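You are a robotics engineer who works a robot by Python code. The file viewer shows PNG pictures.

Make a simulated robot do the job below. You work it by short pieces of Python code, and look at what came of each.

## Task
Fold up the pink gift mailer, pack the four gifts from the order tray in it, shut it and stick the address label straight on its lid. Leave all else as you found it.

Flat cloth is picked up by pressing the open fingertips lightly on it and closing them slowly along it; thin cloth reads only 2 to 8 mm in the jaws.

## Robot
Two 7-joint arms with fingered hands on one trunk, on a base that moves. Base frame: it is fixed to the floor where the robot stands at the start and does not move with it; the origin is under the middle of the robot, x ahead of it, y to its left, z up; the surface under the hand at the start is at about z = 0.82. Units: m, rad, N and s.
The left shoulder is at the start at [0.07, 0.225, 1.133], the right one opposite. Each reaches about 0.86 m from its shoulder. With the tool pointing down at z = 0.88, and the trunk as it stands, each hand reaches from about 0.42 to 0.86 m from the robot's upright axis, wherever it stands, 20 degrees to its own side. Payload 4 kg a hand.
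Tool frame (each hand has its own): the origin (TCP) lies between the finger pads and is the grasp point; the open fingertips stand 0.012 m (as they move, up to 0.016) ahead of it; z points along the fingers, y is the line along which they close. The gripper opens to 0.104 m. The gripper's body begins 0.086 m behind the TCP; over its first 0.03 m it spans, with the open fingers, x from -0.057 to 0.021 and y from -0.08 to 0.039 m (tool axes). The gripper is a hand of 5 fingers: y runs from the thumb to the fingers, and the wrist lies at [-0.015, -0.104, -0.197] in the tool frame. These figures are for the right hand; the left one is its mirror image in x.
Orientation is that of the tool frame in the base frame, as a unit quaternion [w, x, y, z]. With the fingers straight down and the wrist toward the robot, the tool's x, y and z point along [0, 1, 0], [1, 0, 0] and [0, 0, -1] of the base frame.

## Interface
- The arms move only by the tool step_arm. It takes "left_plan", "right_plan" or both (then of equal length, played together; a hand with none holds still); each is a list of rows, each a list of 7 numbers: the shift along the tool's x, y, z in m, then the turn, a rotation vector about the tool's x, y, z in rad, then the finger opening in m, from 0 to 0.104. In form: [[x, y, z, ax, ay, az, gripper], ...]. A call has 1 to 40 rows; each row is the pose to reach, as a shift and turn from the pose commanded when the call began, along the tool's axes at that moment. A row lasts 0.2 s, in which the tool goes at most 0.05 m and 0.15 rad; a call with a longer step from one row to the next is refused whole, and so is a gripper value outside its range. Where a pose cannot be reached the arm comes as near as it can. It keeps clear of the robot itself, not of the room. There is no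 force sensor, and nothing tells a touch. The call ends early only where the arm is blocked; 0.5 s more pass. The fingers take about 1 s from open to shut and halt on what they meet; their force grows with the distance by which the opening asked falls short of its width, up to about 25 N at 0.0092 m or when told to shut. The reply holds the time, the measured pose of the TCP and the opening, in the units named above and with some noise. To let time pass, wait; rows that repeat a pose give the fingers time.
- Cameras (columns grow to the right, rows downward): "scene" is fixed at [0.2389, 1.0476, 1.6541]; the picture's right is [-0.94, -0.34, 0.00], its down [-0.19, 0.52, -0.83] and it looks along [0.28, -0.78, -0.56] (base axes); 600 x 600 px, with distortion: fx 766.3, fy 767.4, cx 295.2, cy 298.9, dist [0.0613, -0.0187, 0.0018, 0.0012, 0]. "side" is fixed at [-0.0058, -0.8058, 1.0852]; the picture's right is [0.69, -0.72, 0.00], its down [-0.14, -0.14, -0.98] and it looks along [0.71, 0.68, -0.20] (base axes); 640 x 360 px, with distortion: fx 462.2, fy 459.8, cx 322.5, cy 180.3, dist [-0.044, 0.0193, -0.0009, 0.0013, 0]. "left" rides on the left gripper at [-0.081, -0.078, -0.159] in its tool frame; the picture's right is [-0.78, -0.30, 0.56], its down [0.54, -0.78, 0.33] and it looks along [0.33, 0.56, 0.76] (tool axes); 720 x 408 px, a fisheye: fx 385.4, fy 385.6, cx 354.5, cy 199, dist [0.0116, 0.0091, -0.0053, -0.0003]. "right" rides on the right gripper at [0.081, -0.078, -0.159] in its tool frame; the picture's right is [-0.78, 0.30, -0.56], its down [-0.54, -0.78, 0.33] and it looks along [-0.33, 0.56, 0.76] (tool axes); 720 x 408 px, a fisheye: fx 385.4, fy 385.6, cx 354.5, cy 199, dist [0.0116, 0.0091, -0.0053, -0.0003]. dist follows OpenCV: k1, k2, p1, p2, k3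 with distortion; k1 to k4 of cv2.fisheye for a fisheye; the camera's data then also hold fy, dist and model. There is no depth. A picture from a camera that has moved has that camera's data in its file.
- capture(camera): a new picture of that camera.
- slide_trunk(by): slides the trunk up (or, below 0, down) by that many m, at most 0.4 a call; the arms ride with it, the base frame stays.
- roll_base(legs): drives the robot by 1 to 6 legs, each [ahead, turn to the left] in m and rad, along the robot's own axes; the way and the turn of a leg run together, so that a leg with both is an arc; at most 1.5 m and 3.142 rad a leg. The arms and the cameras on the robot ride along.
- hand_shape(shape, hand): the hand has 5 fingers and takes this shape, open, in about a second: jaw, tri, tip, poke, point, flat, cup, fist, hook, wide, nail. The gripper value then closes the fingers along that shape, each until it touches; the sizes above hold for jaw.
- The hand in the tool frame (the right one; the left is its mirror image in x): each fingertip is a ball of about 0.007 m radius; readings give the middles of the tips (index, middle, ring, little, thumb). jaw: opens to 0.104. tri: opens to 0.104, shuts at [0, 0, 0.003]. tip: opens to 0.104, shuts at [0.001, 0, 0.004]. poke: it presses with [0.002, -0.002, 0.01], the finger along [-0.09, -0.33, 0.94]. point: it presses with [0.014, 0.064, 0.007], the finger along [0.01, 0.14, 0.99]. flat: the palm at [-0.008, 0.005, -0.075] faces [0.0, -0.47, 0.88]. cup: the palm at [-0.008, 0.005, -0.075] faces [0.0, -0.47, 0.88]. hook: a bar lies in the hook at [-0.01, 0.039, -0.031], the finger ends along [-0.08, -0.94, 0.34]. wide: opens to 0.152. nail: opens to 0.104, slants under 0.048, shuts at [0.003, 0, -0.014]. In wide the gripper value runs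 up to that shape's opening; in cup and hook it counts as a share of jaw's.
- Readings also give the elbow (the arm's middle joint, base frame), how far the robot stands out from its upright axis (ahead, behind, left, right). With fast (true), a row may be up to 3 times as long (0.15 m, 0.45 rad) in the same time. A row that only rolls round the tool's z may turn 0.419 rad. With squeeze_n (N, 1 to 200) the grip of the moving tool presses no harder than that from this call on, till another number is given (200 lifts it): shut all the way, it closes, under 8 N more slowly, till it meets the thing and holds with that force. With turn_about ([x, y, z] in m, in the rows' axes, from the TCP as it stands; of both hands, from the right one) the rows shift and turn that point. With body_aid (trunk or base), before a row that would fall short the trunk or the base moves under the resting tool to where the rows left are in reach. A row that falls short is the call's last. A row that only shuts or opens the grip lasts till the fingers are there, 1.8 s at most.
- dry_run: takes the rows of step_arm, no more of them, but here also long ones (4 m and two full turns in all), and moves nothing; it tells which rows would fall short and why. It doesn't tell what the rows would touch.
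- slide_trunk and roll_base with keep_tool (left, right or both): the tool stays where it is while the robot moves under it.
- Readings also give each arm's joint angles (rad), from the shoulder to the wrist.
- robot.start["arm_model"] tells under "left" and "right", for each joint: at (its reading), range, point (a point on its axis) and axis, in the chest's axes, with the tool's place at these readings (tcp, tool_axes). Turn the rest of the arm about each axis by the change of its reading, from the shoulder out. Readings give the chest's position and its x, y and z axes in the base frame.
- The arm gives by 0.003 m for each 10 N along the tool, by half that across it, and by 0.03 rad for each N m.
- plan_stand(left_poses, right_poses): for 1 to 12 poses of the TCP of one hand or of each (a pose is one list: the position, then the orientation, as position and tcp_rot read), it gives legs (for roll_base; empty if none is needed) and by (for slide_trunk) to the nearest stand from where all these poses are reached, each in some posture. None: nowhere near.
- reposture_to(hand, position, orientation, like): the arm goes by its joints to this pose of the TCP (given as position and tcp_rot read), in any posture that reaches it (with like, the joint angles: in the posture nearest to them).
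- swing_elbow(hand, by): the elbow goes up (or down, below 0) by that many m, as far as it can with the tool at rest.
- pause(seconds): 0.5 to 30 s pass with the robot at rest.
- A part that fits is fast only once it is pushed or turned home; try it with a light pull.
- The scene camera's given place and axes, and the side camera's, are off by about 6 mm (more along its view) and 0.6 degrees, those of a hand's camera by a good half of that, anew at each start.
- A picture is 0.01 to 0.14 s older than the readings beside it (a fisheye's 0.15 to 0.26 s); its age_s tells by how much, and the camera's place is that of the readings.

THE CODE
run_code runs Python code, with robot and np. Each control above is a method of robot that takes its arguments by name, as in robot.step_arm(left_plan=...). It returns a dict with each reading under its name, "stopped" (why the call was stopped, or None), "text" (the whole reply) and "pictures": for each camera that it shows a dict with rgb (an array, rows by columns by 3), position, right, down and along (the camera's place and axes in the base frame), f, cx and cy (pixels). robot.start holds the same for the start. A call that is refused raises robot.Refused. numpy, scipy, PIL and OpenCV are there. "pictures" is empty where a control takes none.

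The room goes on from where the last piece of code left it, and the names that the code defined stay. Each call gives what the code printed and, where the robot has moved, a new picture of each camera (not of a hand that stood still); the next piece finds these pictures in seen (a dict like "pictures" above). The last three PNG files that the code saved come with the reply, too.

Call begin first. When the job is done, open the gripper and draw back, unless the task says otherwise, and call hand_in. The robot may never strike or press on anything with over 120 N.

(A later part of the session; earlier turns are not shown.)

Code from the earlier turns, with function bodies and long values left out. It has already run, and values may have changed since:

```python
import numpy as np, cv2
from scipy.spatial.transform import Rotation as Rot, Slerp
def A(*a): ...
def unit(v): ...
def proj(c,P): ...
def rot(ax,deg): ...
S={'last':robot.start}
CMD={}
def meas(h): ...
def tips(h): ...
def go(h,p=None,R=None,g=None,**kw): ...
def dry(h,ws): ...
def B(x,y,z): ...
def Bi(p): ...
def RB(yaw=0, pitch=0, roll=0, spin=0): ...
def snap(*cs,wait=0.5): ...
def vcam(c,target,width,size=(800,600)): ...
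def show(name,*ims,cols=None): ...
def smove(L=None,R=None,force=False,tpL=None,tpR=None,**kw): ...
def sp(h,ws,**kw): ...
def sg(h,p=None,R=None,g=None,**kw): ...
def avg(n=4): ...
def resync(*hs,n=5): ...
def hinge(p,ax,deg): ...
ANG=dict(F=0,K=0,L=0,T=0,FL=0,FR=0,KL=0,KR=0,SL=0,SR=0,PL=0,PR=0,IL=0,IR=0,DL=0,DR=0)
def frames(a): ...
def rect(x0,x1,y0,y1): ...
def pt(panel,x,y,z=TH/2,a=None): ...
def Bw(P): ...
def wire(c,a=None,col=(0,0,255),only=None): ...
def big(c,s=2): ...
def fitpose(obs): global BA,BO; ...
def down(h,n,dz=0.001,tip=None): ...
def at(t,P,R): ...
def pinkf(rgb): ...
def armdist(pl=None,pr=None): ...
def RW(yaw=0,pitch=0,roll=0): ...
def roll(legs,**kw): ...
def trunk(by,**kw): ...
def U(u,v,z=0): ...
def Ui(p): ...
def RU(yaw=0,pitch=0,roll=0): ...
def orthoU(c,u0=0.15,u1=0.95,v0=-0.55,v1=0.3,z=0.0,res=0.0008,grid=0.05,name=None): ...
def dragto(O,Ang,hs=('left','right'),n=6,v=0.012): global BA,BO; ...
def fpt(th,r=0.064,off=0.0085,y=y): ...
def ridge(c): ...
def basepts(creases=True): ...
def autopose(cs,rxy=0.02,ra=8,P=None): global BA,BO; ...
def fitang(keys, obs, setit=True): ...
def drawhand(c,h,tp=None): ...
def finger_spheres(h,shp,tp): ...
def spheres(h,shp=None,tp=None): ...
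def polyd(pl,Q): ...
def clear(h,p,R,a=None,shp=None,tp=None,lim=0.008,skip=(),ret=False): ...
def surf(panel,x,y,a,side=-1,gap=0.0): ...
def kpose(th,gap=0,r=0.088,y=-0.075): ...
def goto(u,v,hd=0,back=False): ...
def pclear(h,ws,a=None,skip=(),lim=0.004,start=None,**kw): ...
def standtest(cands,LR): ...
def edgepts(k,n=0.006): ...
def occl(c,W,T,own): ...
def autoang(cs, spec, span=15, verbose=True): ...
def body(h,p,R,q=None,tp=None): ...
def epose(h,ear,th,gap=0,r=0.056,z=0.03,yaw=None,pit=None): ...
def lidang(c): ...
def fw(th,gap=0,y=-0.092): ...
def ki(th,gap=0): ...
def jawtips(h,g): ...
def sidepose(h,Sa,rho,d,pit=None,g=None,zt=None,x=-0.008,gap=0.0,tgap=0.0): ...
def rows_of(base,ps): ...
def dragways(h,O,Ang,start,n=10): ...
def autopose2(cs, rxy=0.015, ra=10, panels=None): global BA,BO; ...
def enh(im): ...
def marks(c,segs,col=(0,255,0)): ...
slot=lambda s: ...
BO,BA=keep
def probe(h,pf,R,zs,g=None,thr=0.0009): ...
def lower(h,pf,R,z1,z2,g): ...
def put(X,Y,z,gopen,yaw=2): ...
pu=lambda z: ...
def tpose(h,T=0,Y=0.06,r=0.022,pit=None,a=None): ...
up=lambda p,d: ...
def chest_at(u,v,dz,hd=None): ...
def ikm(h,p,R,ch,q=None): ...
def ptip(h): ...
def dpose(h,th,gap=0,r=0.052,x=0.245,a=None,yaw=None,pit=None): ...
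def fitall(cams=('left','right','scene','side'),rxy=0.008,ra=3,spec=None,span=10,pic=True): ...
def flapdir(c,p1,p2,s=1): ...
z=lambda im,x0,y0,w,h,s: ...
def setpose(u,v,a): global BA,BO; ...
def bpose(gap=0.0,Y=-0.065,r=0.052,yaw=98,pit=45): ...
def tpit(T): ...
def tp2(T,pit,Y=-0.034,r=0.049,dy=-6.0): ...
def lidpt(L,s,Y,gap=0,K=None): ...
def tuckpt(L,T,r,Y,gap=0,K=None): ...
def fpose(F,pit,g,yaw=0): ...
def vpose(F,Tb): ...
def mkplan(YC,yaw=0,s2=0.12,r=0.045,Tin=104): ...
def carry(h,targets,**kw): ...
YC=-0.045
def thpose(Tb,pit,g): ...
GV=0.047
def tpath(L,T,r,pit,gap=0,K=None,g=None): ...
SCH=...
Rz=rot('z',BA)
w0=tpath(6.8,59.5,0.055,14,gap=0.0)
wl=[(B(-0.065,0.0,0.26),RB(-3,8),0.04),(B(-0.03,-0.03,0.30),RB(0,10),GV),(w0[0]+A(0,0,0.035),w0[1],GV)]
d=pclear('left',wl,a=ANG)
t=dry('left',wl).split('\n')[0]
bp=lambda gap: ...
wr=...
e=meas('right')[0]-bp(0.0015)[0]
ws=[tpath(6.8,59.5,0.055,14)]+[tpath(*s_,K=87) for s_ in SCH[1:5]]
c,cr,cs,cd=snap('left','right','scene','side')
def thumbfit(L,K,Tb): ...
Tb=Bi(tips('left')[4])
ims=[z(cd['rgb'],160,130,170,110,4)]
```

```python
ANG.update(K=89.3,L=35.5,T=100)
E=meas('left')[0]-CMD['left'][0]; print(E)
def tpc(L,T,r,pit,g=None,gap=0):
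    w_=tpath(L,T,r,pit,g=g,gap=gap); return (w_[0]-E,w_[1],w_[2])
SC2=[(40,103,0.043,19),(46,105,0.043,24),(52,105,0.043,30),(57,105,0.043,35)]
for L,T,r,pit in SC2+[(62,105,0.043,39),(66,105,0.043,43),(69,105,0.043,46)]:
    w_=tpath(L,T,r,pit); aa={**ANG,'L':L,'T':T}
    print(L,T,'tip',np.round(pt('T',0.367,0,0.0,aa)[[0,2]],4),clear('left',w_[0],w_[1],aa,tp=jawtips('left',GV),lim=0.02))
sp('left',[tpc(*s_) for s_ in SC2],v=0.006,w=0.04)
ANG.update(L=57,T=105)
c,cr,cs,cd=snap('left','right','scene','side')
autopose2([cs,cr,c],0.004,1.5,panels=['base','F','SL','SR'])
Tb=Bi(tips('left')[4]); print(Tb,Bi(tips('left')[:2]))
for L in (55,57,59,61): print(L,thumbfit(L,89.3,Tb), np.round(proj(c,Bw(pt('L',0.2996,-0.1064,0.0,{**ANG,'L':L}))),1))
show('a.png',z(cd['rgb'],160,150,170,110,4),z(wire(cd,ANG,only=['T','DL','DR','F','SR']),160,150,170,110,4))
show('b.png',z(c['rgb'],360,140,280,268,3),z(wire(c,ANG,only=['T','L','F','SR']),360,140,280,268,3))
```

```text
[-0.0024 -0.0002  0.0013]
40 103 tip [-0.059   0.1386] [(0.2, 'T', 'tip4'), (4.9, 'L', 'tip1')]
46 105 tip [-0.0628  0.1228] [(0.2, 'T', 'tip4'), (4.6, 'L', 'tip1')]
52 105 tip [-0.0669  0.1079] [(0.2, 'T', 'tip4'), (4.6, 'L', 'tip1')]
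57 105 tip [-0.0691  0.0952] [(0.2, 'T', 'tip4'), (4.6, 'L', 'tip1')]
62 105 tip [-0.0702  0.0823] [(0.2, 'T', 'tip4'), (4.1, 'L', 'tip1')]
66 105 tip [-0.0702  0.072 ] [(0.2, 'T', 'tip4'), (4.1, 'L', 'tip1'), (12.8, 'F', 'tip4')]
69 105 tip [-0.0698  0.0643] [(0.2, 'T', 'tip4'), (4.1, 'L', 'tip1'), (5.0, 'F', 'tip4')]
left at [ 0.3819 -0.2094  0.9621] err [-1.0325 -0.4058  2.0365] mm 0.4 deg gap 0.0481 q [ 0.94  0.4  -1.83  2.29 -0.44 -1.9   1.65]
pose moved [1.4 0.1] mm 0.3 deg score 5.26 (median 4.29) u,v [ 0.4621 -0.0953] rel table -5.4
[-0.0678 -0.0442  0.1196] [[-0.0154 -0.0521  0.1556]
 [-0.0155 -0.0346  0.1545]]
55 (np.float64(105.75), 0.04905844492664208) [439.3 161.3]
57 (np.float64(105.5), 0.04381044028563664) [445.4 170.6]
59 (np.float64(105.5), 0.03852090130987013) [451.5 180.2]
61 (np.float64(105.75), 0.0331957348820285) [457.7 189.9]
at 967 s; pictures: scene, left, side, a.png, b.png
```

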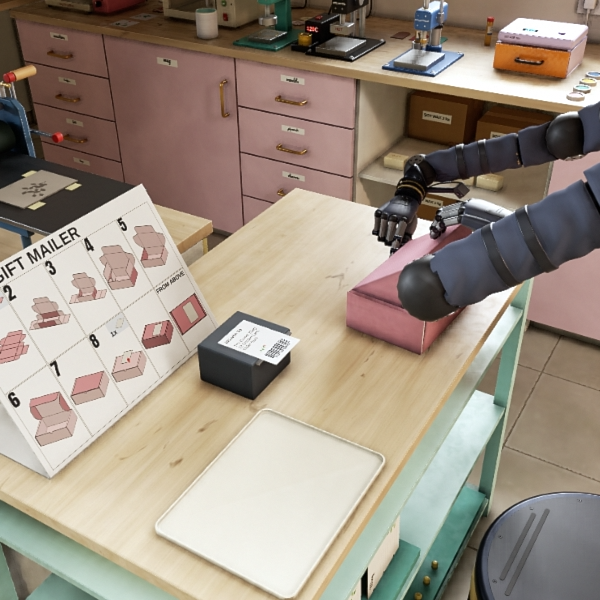

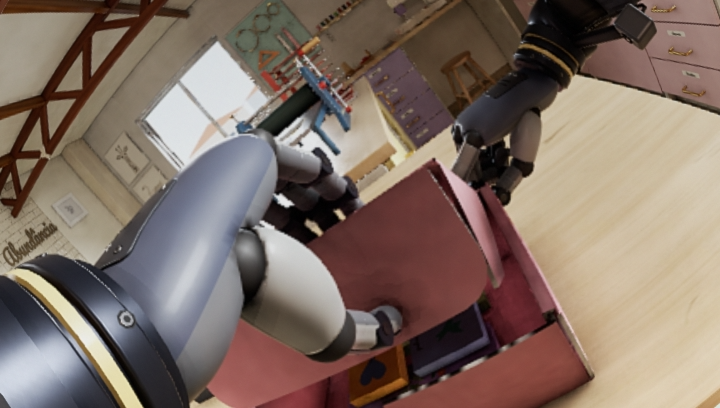

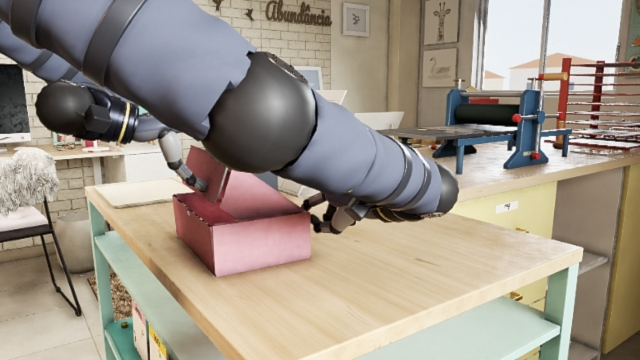

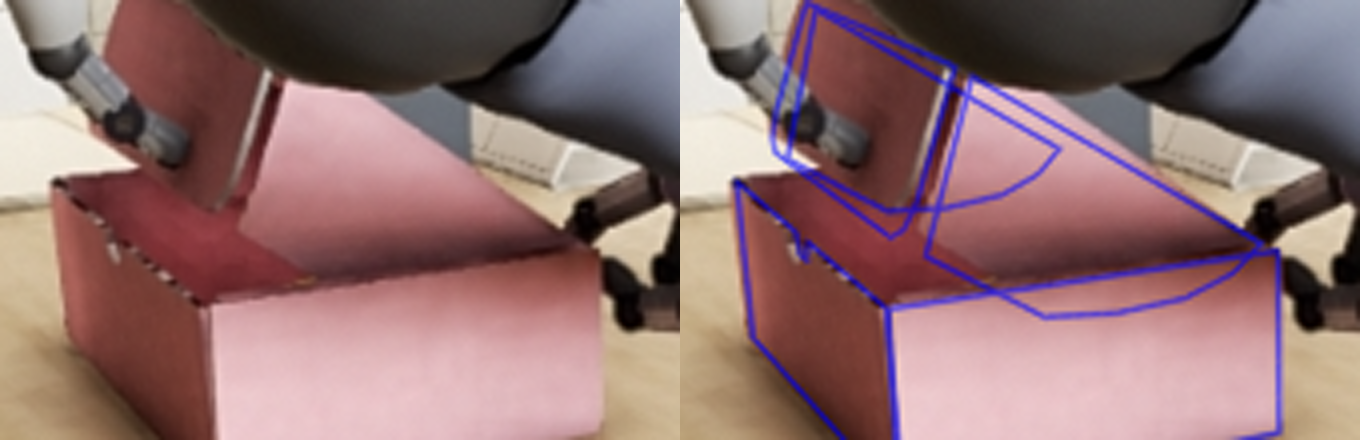

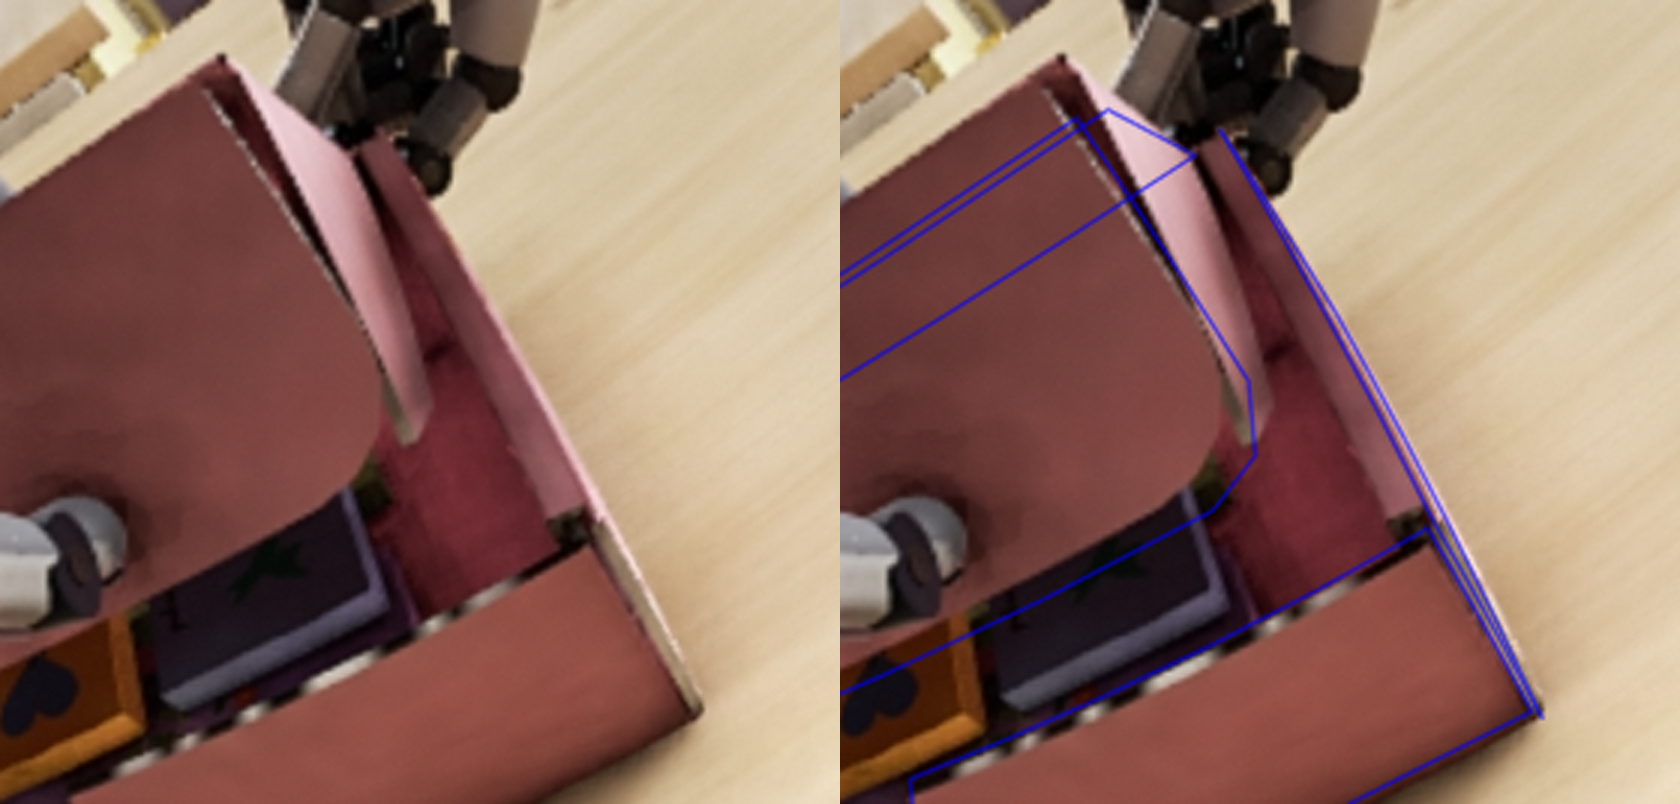

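```python
ANG.update(L=54.3,T=105.5)
def rothinge(dLs,extra=None):
    p,R,g=CMD['left']; H=Bw(pt('L',0.1512,0,0.0015,ANG)); ax=rot('z',BA)@A(0,-1,0); ws=[]
    for d in dLs:
        Q=Rot.from_rotvec(ax*np.radians(d)).as_matrix(); ws.append((H+Q@(p-H),Q@R,g))
    return ws
ws=rothinge([3,6,9]); print(Bi(ws[-1][0]),Bi(CMD['left'][0]),dry('left',ws).split('\n')[0])
sp('left',ws,v=0.005,w=0.04)
ANG['L']+=9
c,cr,cs,cd=snap('left','right','scene','side')
Tb=Bi(tips('left')[4]); print(Tb,Bi(tips('left')[:2]),thumbfit(ANG['L'],89.3,Tb),pt('T',0.367,0,0.0,ANG))
show('a.png',z(cd['rgb'],160,150,170,110,4),z(wire(cd,ANG,only=['T','DL','DR','F','SR']),160,150,170,110,4))
show('b.png',z(c['rgb'],340,130,280,278,3),z(wire(c,ANG,only=['T','L','F','SR']),340,130,280,278,3))
```

```text
[-0.0516 -0.044   0.1194] [-0.0433 -0.044   0.1391] every row is in reach
left at [ 0.3747 -0.2067  0.9421] err [-0.2084 -0.013   1.6881] mm 0.2 deg gap 0.0479 q [ 0.73  0.42 -1.83  2.2  -0.81 -1.81  1.59]
[-0.0733 -0.0451  0.0969] [[-0.0277 -0.0514  0.1395]
 [-0.0271 -0.0348  0.1385]] (np.float64(105.25), 0.05049334287824953) [-0.0697  0.      0.0788]
at 969 s; pictures: scene, left, side, a.png, b.png
```

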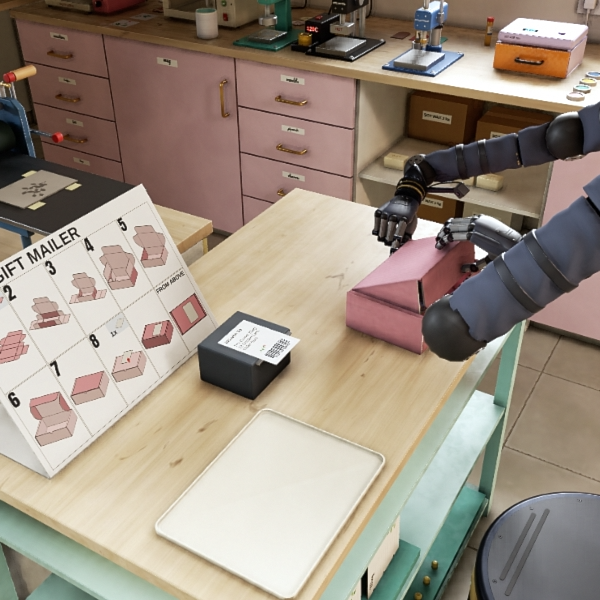

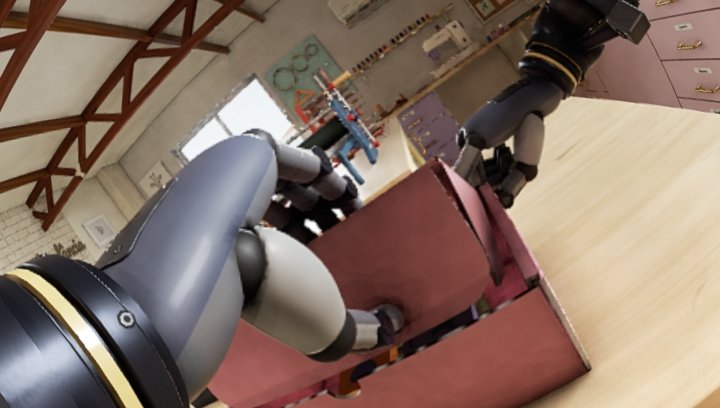

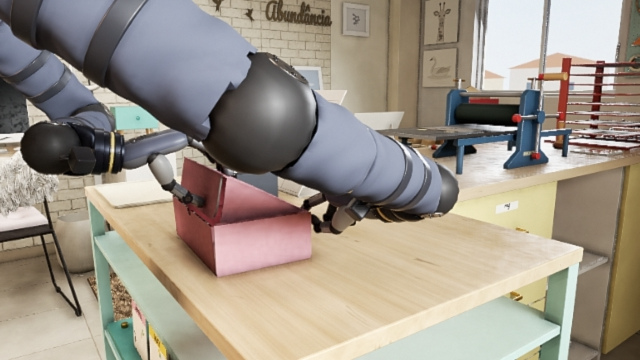

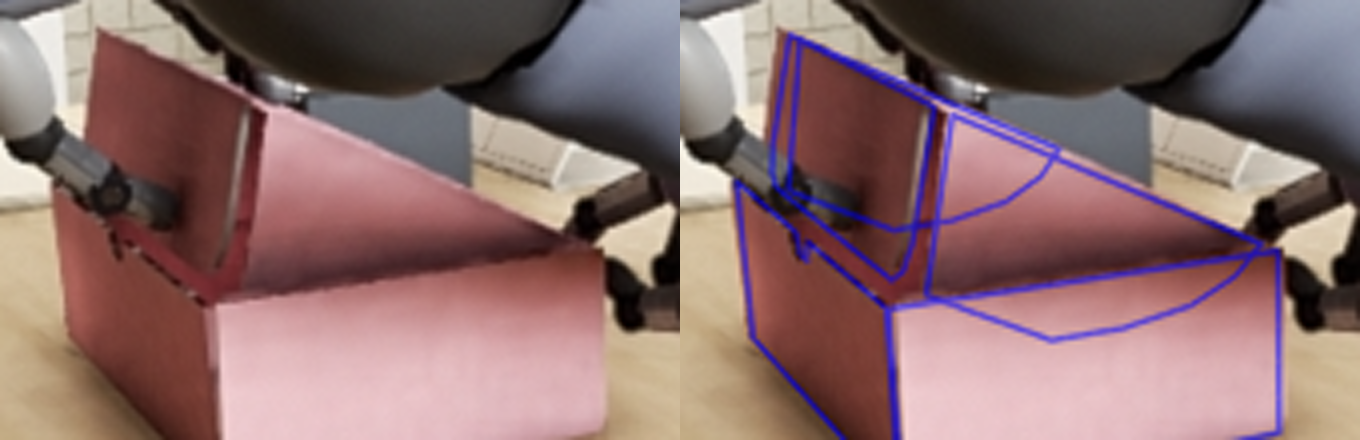

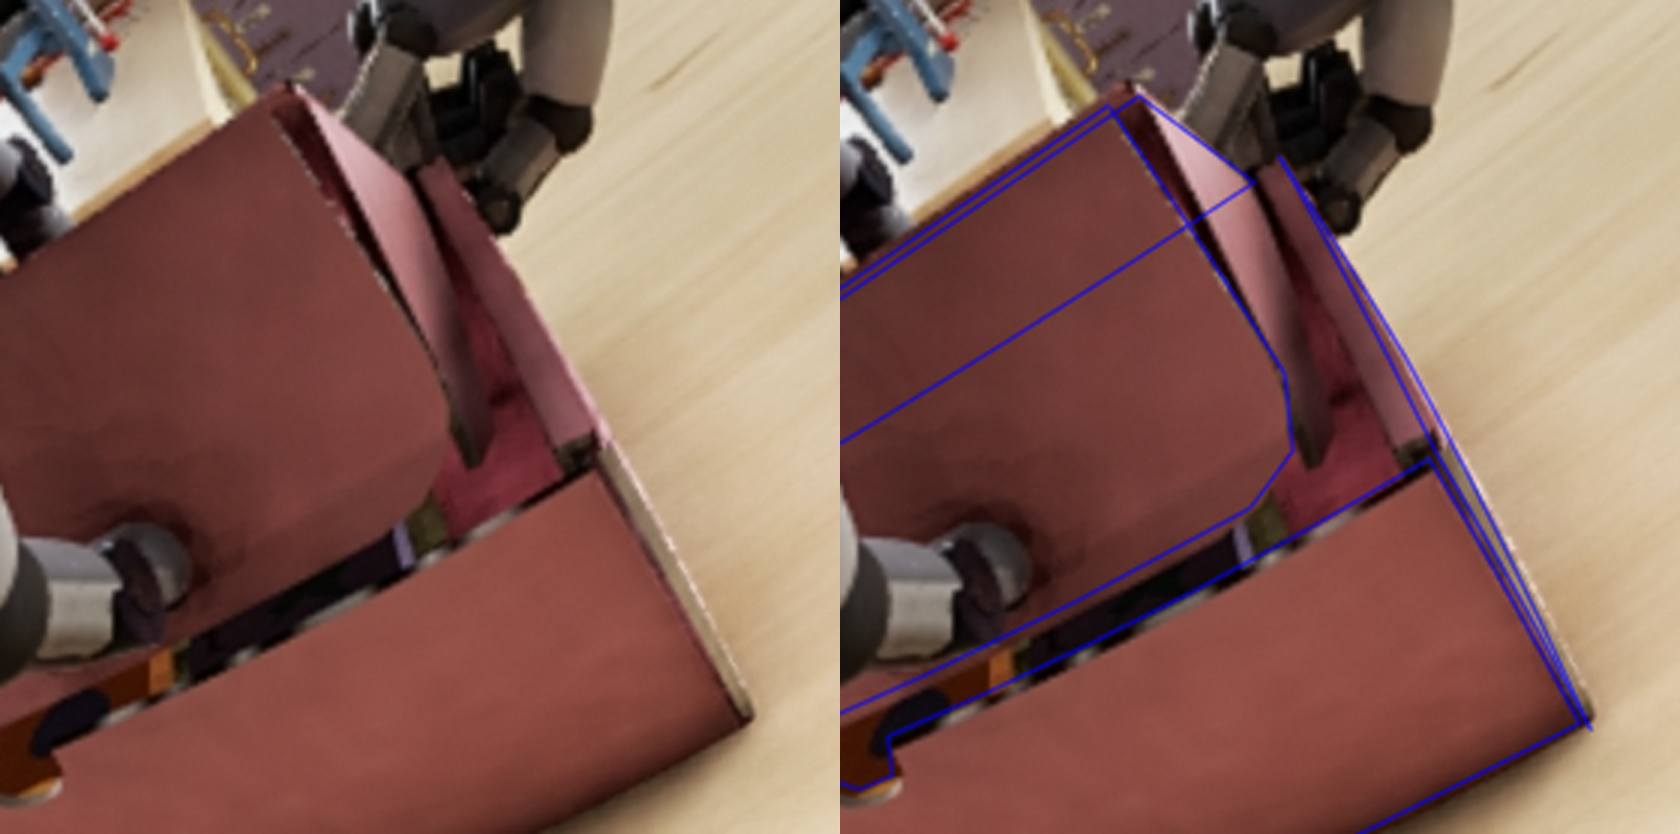

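```python
ws=rothinge([2,4.5]); sp('left',ws,v=0.004,w=0.03)
ANG['L']+=4.5
c,cr,cs,cd=snap('left','right','scene','side')
Tb=Bi(tips('left')[4]); print(Tb,Bi(tips('left')[:2]),thumbfit(ANG['L'],89.3,Tb),pt('T',0.367,0,0.0,ANG))
show('a.png',z(cd['rgb'],160,150,170,110,4),z(cs['rgb'],330,230,170,110,4))
show('b.png',z(c['rgb'],300,130,320,278,3))
```

```text
left at [ 0.3708 -0.2051  0.9308] err [-1.2318  0.76    0.6443] mm 0.4 deg gap 0.0457 q [ 0.59  0.45 -1.76  2.13 -1.   -1.72  1.58]
[-0.0747 -0.0438  0.0845] [[-0.0328 -0.0498  0.1293]
 [-0.0324 -0.0327  0.1288]] (np.float64(105.0), 0.05105516705266487) [-0.0695  0.      0.0673]
at 970 s; pictures: scene, left, side, a.png, b.png
```

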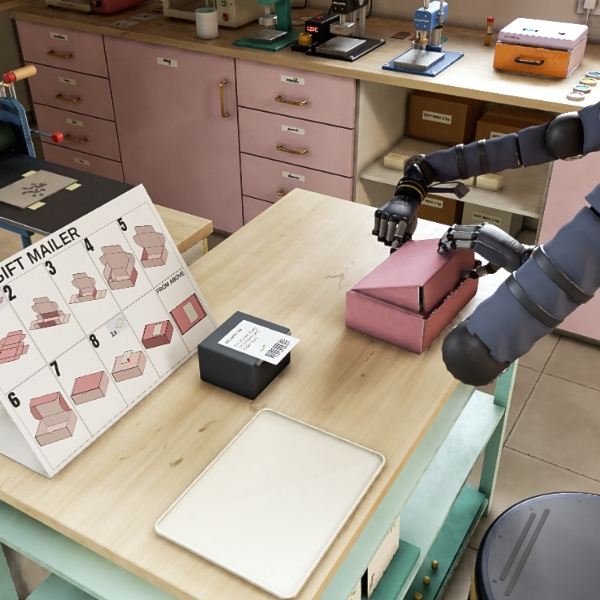

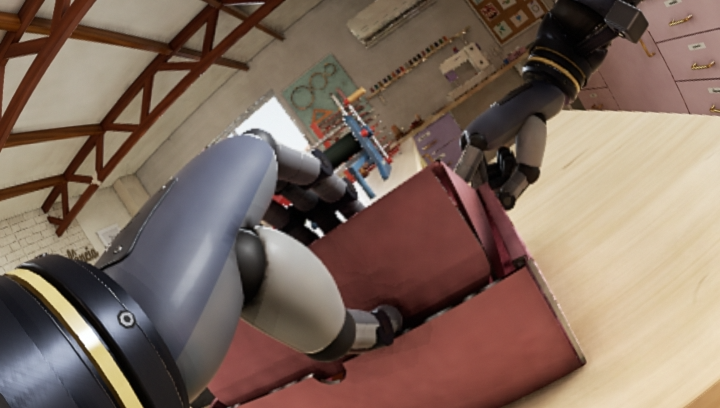

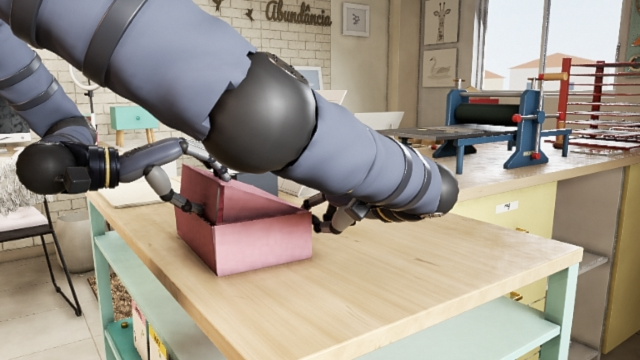

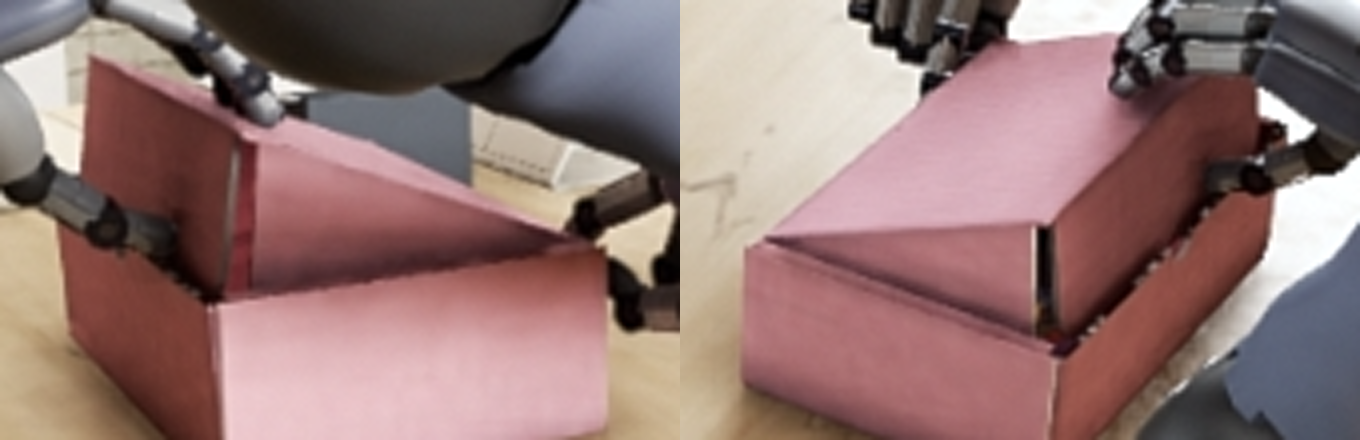

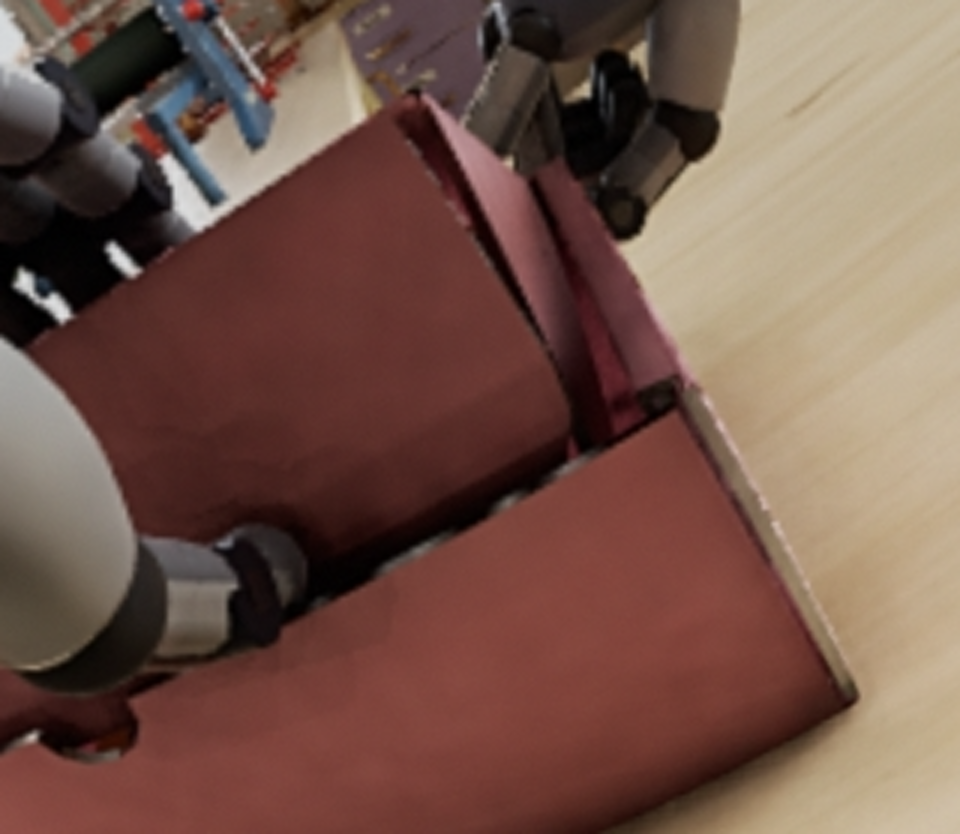

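```python
F0=Bi(tips('left')[:2]).mean(0); print(F0, lidpt(67.8,0.121,YC))
E=meas('left')[0]-CMD['left'][0]
ws=[]
for L,pit in [(70,40),(72.5,33),(75.5,26),(79,19),(83,14)]:
    w_=fpose(lidpt(L,0.121,-0.0415),pit,GV); ws.append((w_[0]-E,w_[1],GV))
    print(L,np.round(Bi(w_[0]+w_[1]@jawtips('left',GV)[4]),4))
print(dry('left',ws).split('\n')[0])
sp('left',ws,v=0.004,w=0.05)
ANG.update(L=83,T=93)
c,cr,cs,cd=snap('left','right','scene','side')
print(Bi(tips('left')))
show('a.png',z(cd['rgb'],160,150,170,130,4),z(cs['rgb'],330,230,170,130,4))
```

```text
[-0.0326 -0.0413  0.1291] [-0.0307 -0.045   0.1311]
70 [-0.0807 -0.044   0.0883]
72.5 [-0.0872 -0.044   0.0896]
75.5 [-0.093  -0.044   0.0903]
79 [-0.098  -0.044   0.0902]
83 [-0.1014 -0.044   0.0872]
every row is in reach
left at [ 0.3574 -0.2019  0.9182] err [0.4083 0.0635 0.4964] mm 0.3 deg gap 0.0466 q [ 0.6   0.41 -1.41  2.29 -0.22 -1.79  1.33]
[[-0.0399 -0.0505  0.1004]
 [-0.0413 -0.0326  0.1012]
 [-0.0395 -0.0173  0.1047]
 [-0.0417 -0.0023  0.1179]
 [-0.0995 -0.0439  0.0879]]
at 974 s; pictures: scene, left, side, a.png
```

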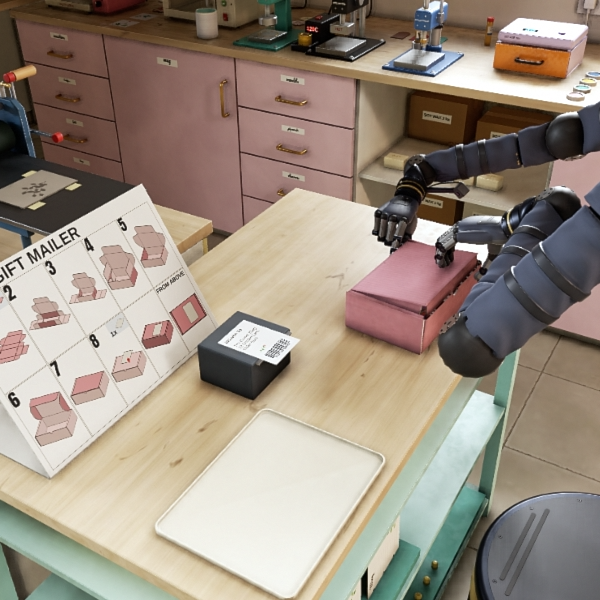

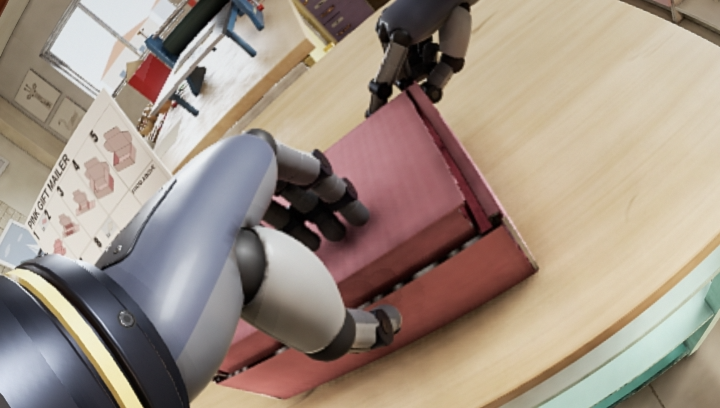

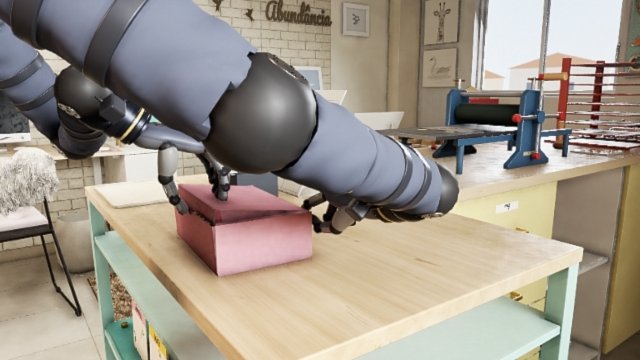

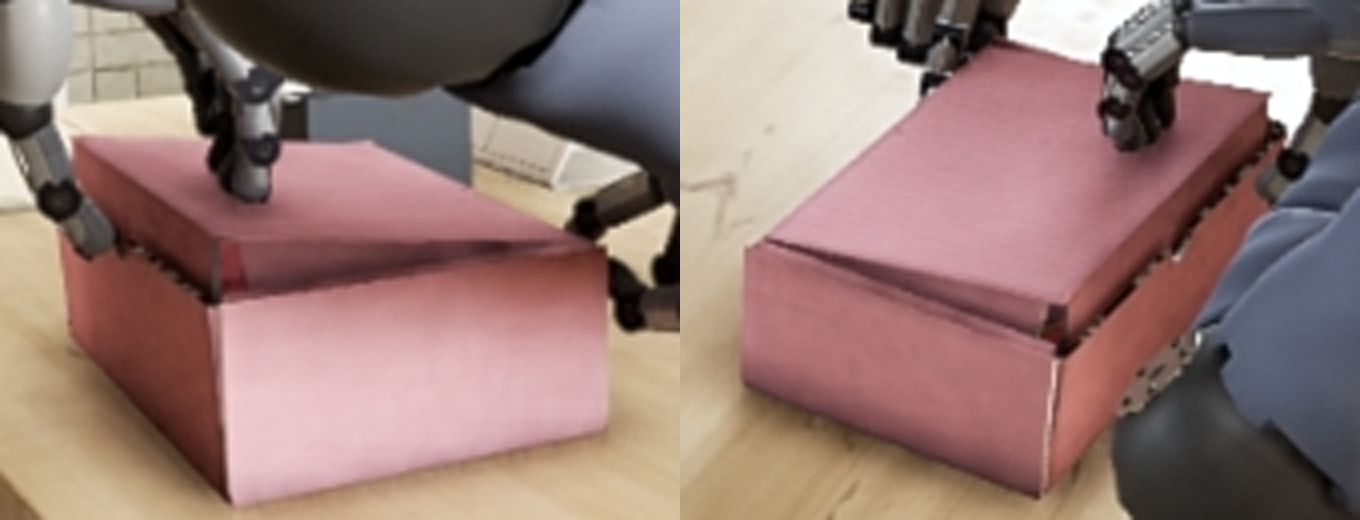

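```python
for zf in (0.092,0.087,0.084,0.082,0.080,0.078):
    w_=fpose(A(-0.0425,-0.0415,zf),12,GV)
    go('left',w_[0]-E,w_[1],GV,v=0.004,quiet=True); S['last']=robot.pause(seconds=0.5)
    t=Bi(tips('left')[:2]); e=meas('left')[0]-w_[0]
    print(zf,np.round(t[:,2],4),np.round(e*1000,1))
    if e[2]>0.0022: break
c,cr,cs,cd=snap('left','right','scene','side')
show('a.png',z(cd['rgb'],160,160,170,130,4),z(cs['rgb'],330,230,170,130,4))
```

```text
0.092 [0.0916 0.0919] [ 2.3 -0.7  0.1]
0.087 [0.0865 0.0868] [2.8 0.1 0. ]
0.084 [0.0842 0.0839] [ 2.4 -0.7  0.7]
0.082 [0.0829 0.0828] [ 1.7 -0.6  0.6]
0.08 [0.0822 0.0817] [ 1.7 -0.7  2.1]
0.078 [0.0803 0.0799] [3.8 0.7 1.7]
at 982 s; pictures: scene, left, side, a.png
```

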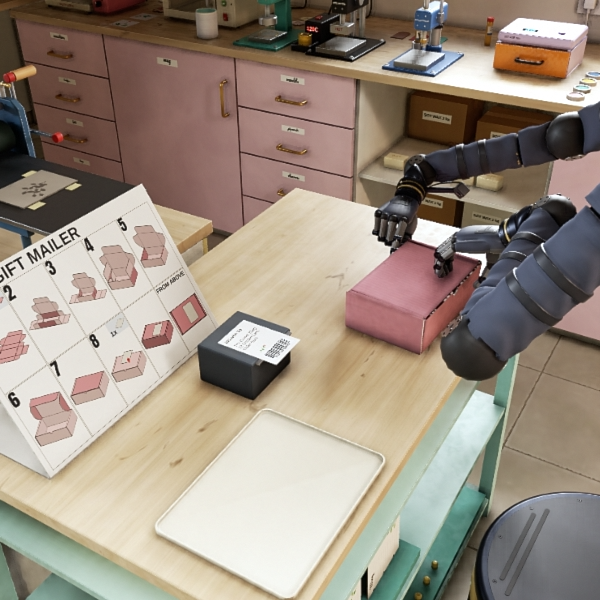

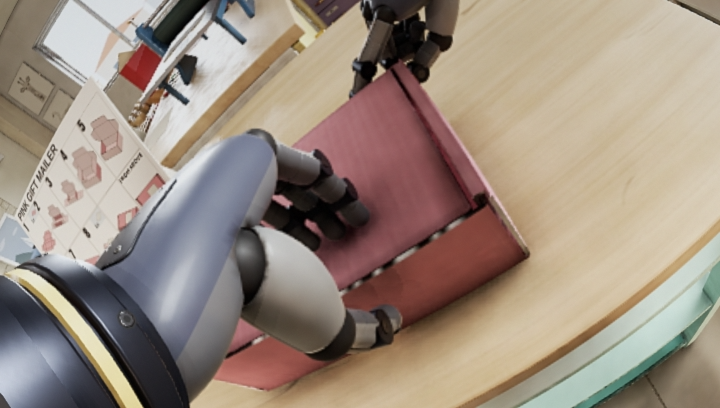

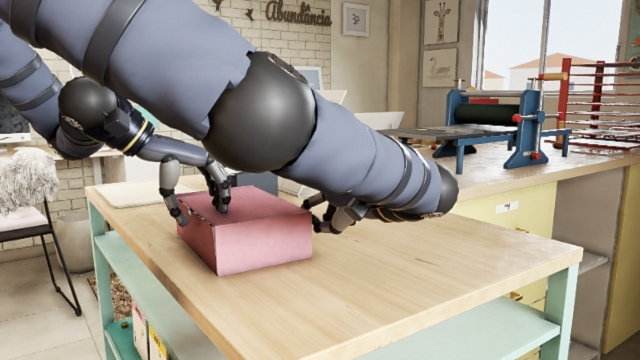

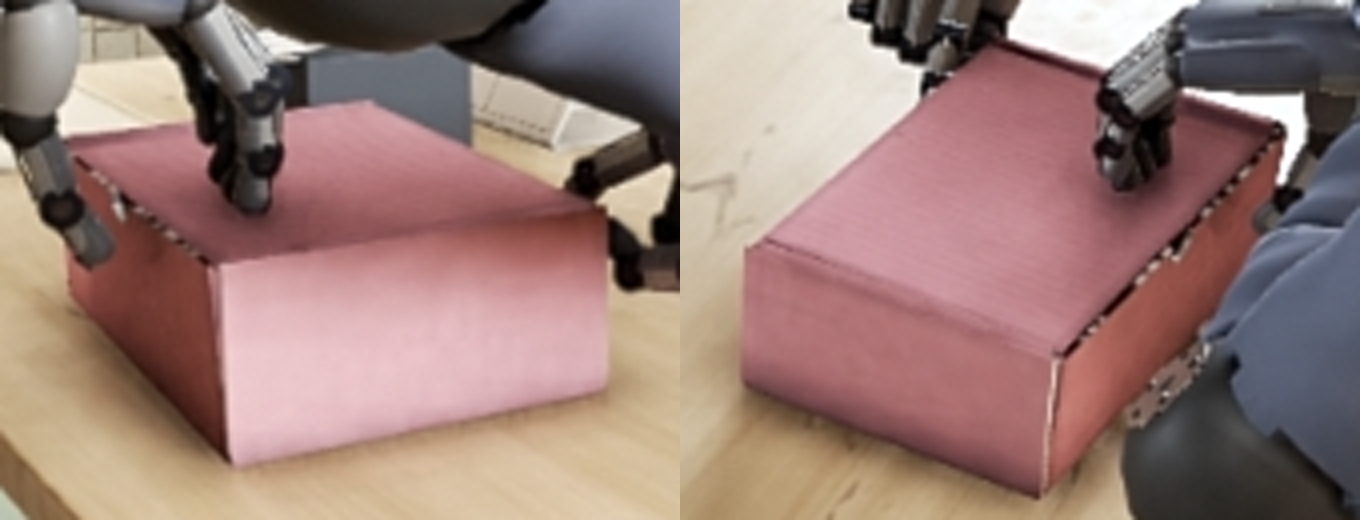

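```python
for zf in (0.076,0.0745):
    w_=fpose(A(-0.0445,-0.0415,zf),12,GV)
    go('left',w_[0]-E,w_[1],GV,v=0.004,quiet=True); S['last']=robot.pause(seconds=0.5)
    t=Bi(tips('left')[:2]); e=meas('left')[0]-w_[0]
    print(zf,np.round(t[:,2],4),np.round(e*1000,1))
    if e[2]>0.003: break
w_=fpose(A(-0.0445,-0.0415,0.10),12,GV)
go('left',w_[0]-E,w_[1],GV,v=0.003)
S['last']=robot.pause(seconds=2)
c,cr,cs,cd=snap('left','right','scene','side')
show('a.png',z(cd['rgb'],160,160,170,130,4),z(cs['rgb'],330,230,170,130,4))
```

```text
0.076 [0.0806 0.0814] [ 2.5 -2.2  4.4]
left at [ 0.3529 -0.2015  0.9185] err [-0.969  -0.4344  0.5747] mm 0.2 deg gap 0.0462 q [ 0.59  0.4  -1.4   2.29 -0.19 -1.81  1.32]
at 987 s; pictures: scene, left, side, a.png
```

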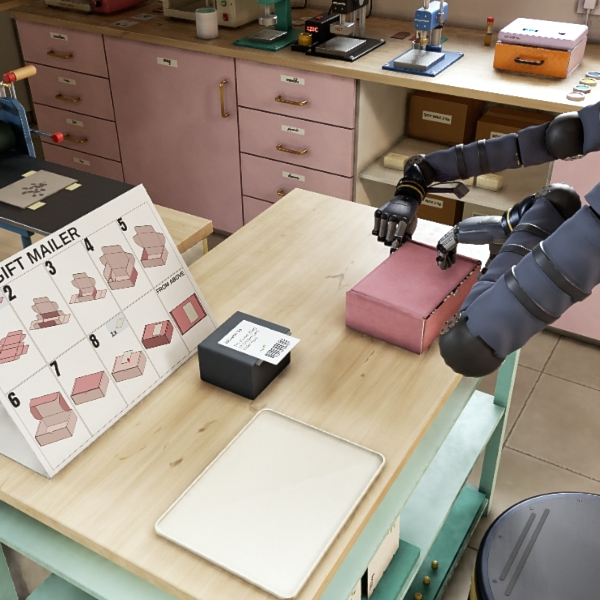

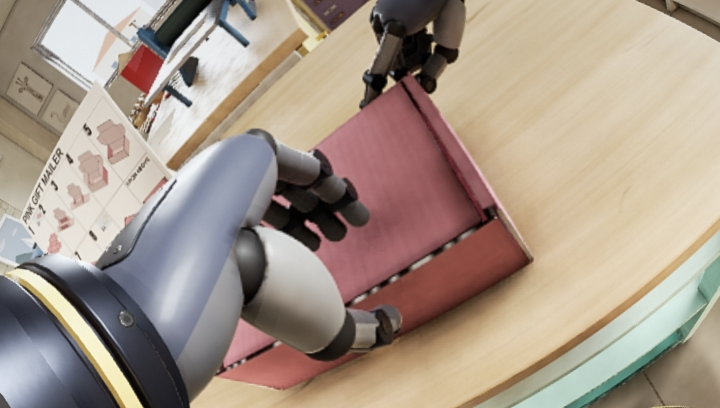

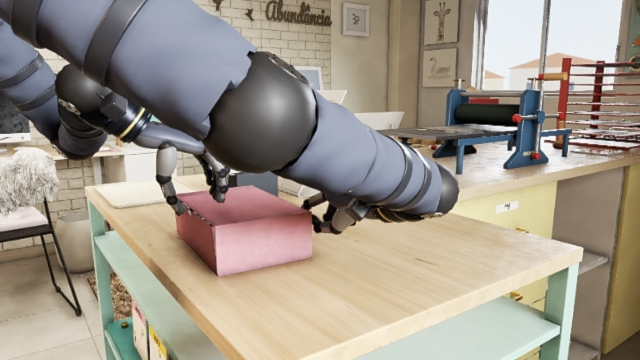

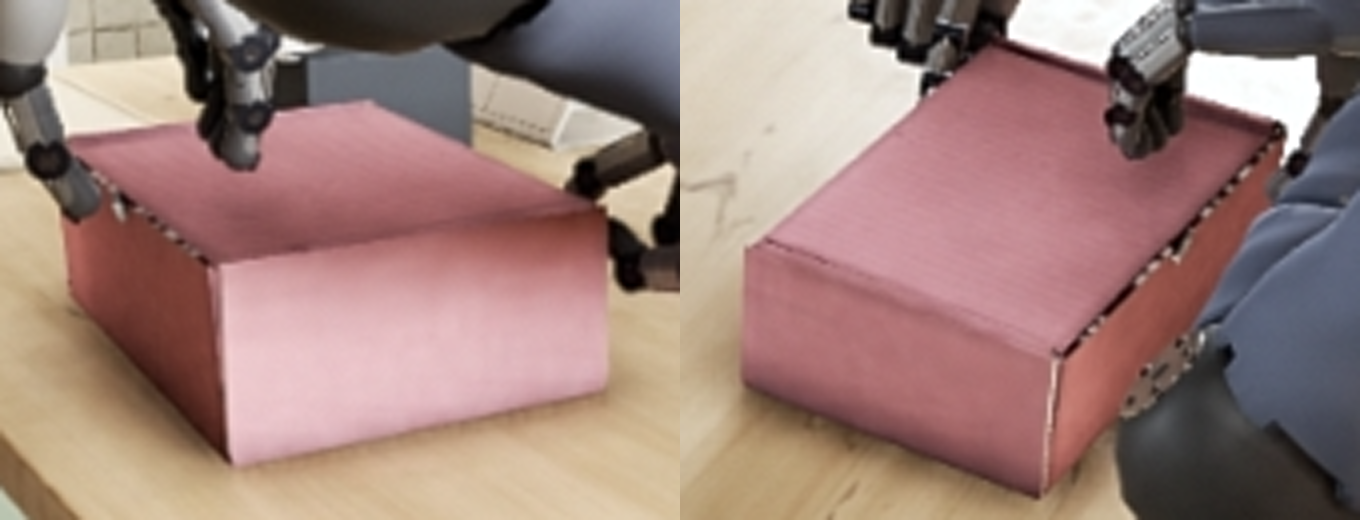

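```python
ANG.update(L=92,T=88,K=89.3)
p,R=CMD['right'][:2]
wr=[(p+Rz@A(0.008,0,0),R,0.104),(p+Rz@A(0.008,-0.07,0.02),R,0.104),(B(0.05,-0.28,0.14),RB(70,28),0.104)]
print(pclear('right',wr,a=ANG)); sp('right',wr,v=0.02)
wl=[(B(-0.05,0.0,0.15),RB(0,14),0.06),(U(0.47,0.15,0.17),RU(0,20),0.104),(U(0.53,0.31,0.16),RU(0,25),0.104)]
print(dry('left',wl).split('\n')[0]); sp('left',wl)
c,cr,cs,cd=snap('left','right','scene','side'); L1=c
show('a.png',vcam(c,U(0.62,0.22,0.068),0.22,(1000,750)))
show('b.png',vcam(cs,U(0.62,0.22,0.068),0.22,(800,600)),vcam(cd,U(0.62,0.22,0.068),0.22,(800,600)))
```

```text
9
right at [ 0.4082 -0.4618  0.9611] err [ 0.8515 -0.2299  0.1   ] mm 0.4 deg gap 0.096 q [ 0.66  1.19 -0.96  1.74  2.36 -0.69 -1.35]
every row is in reach
left check: ikerr 0.0065 (first 1) jointmargin 0.02 qend [ 0.51  1.66 -1.05  1.98 -0.13 -0.38  1.76] {} 
Traceback (most recent call last):
  File "code168", line 6, in <module>
    print(dry('left',wl).split('\n')[0]); sp('left',wl)
                                          ~~^^^^^^^^^^^
RuntimeError: path check failed
at 990 s; pictures: scene, right, side
```

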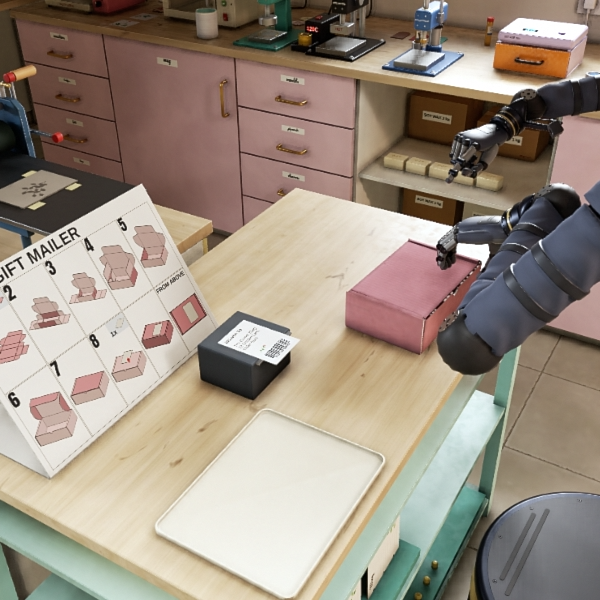

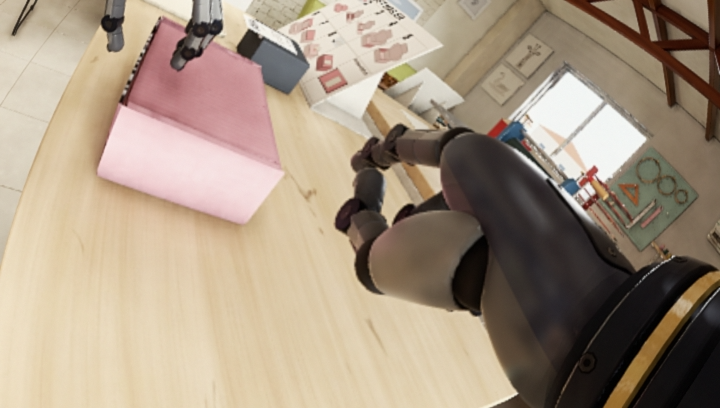

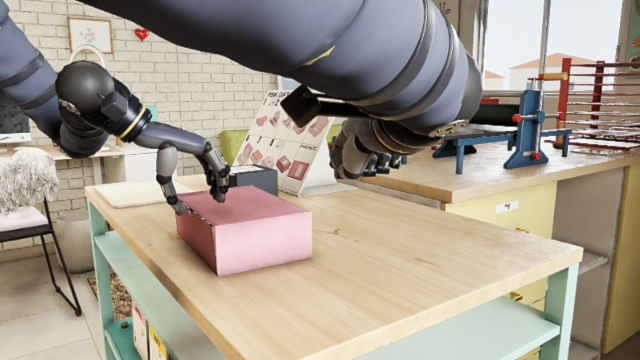

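```python
trunk(0.07)
wl=[(B(0.0,0.02,0.165),RB(0,14),0.06),(U(0.50,0.15,0.17),RU(0,18),0.104),(U(0.53,0.31,0.16),RU(0,25),0.104)]
print(dry('left',wl).split('\n')[0]); sp('left',wl)
c,cr,cs,cd=snap('left','right','scene','side'); L1=c
show('a.png',vcam(c,U(0.62,0.22,0.068),0.22,(1000,750)))
show('b.png',vcam(cs,U(0.62,0.22,0.068),0.22,(800,600)),vcam(cd,U(0.62,0.22,0.068),0.22,(800,600)))
```

```text
None [-0.021, -0.1316, 1.3264] {}
every row is in reach
left at [0.576 0.208 0.98 ] err [-1.9807  0.7843 -1.    ] mm 0.5 deg gap 0.0977 q [ 0.39  1.53 -1.07  1.86 -0.52 -0.41  2.07]
at 997 s; pictures: scene, right, left, side, a.png, b.png
```

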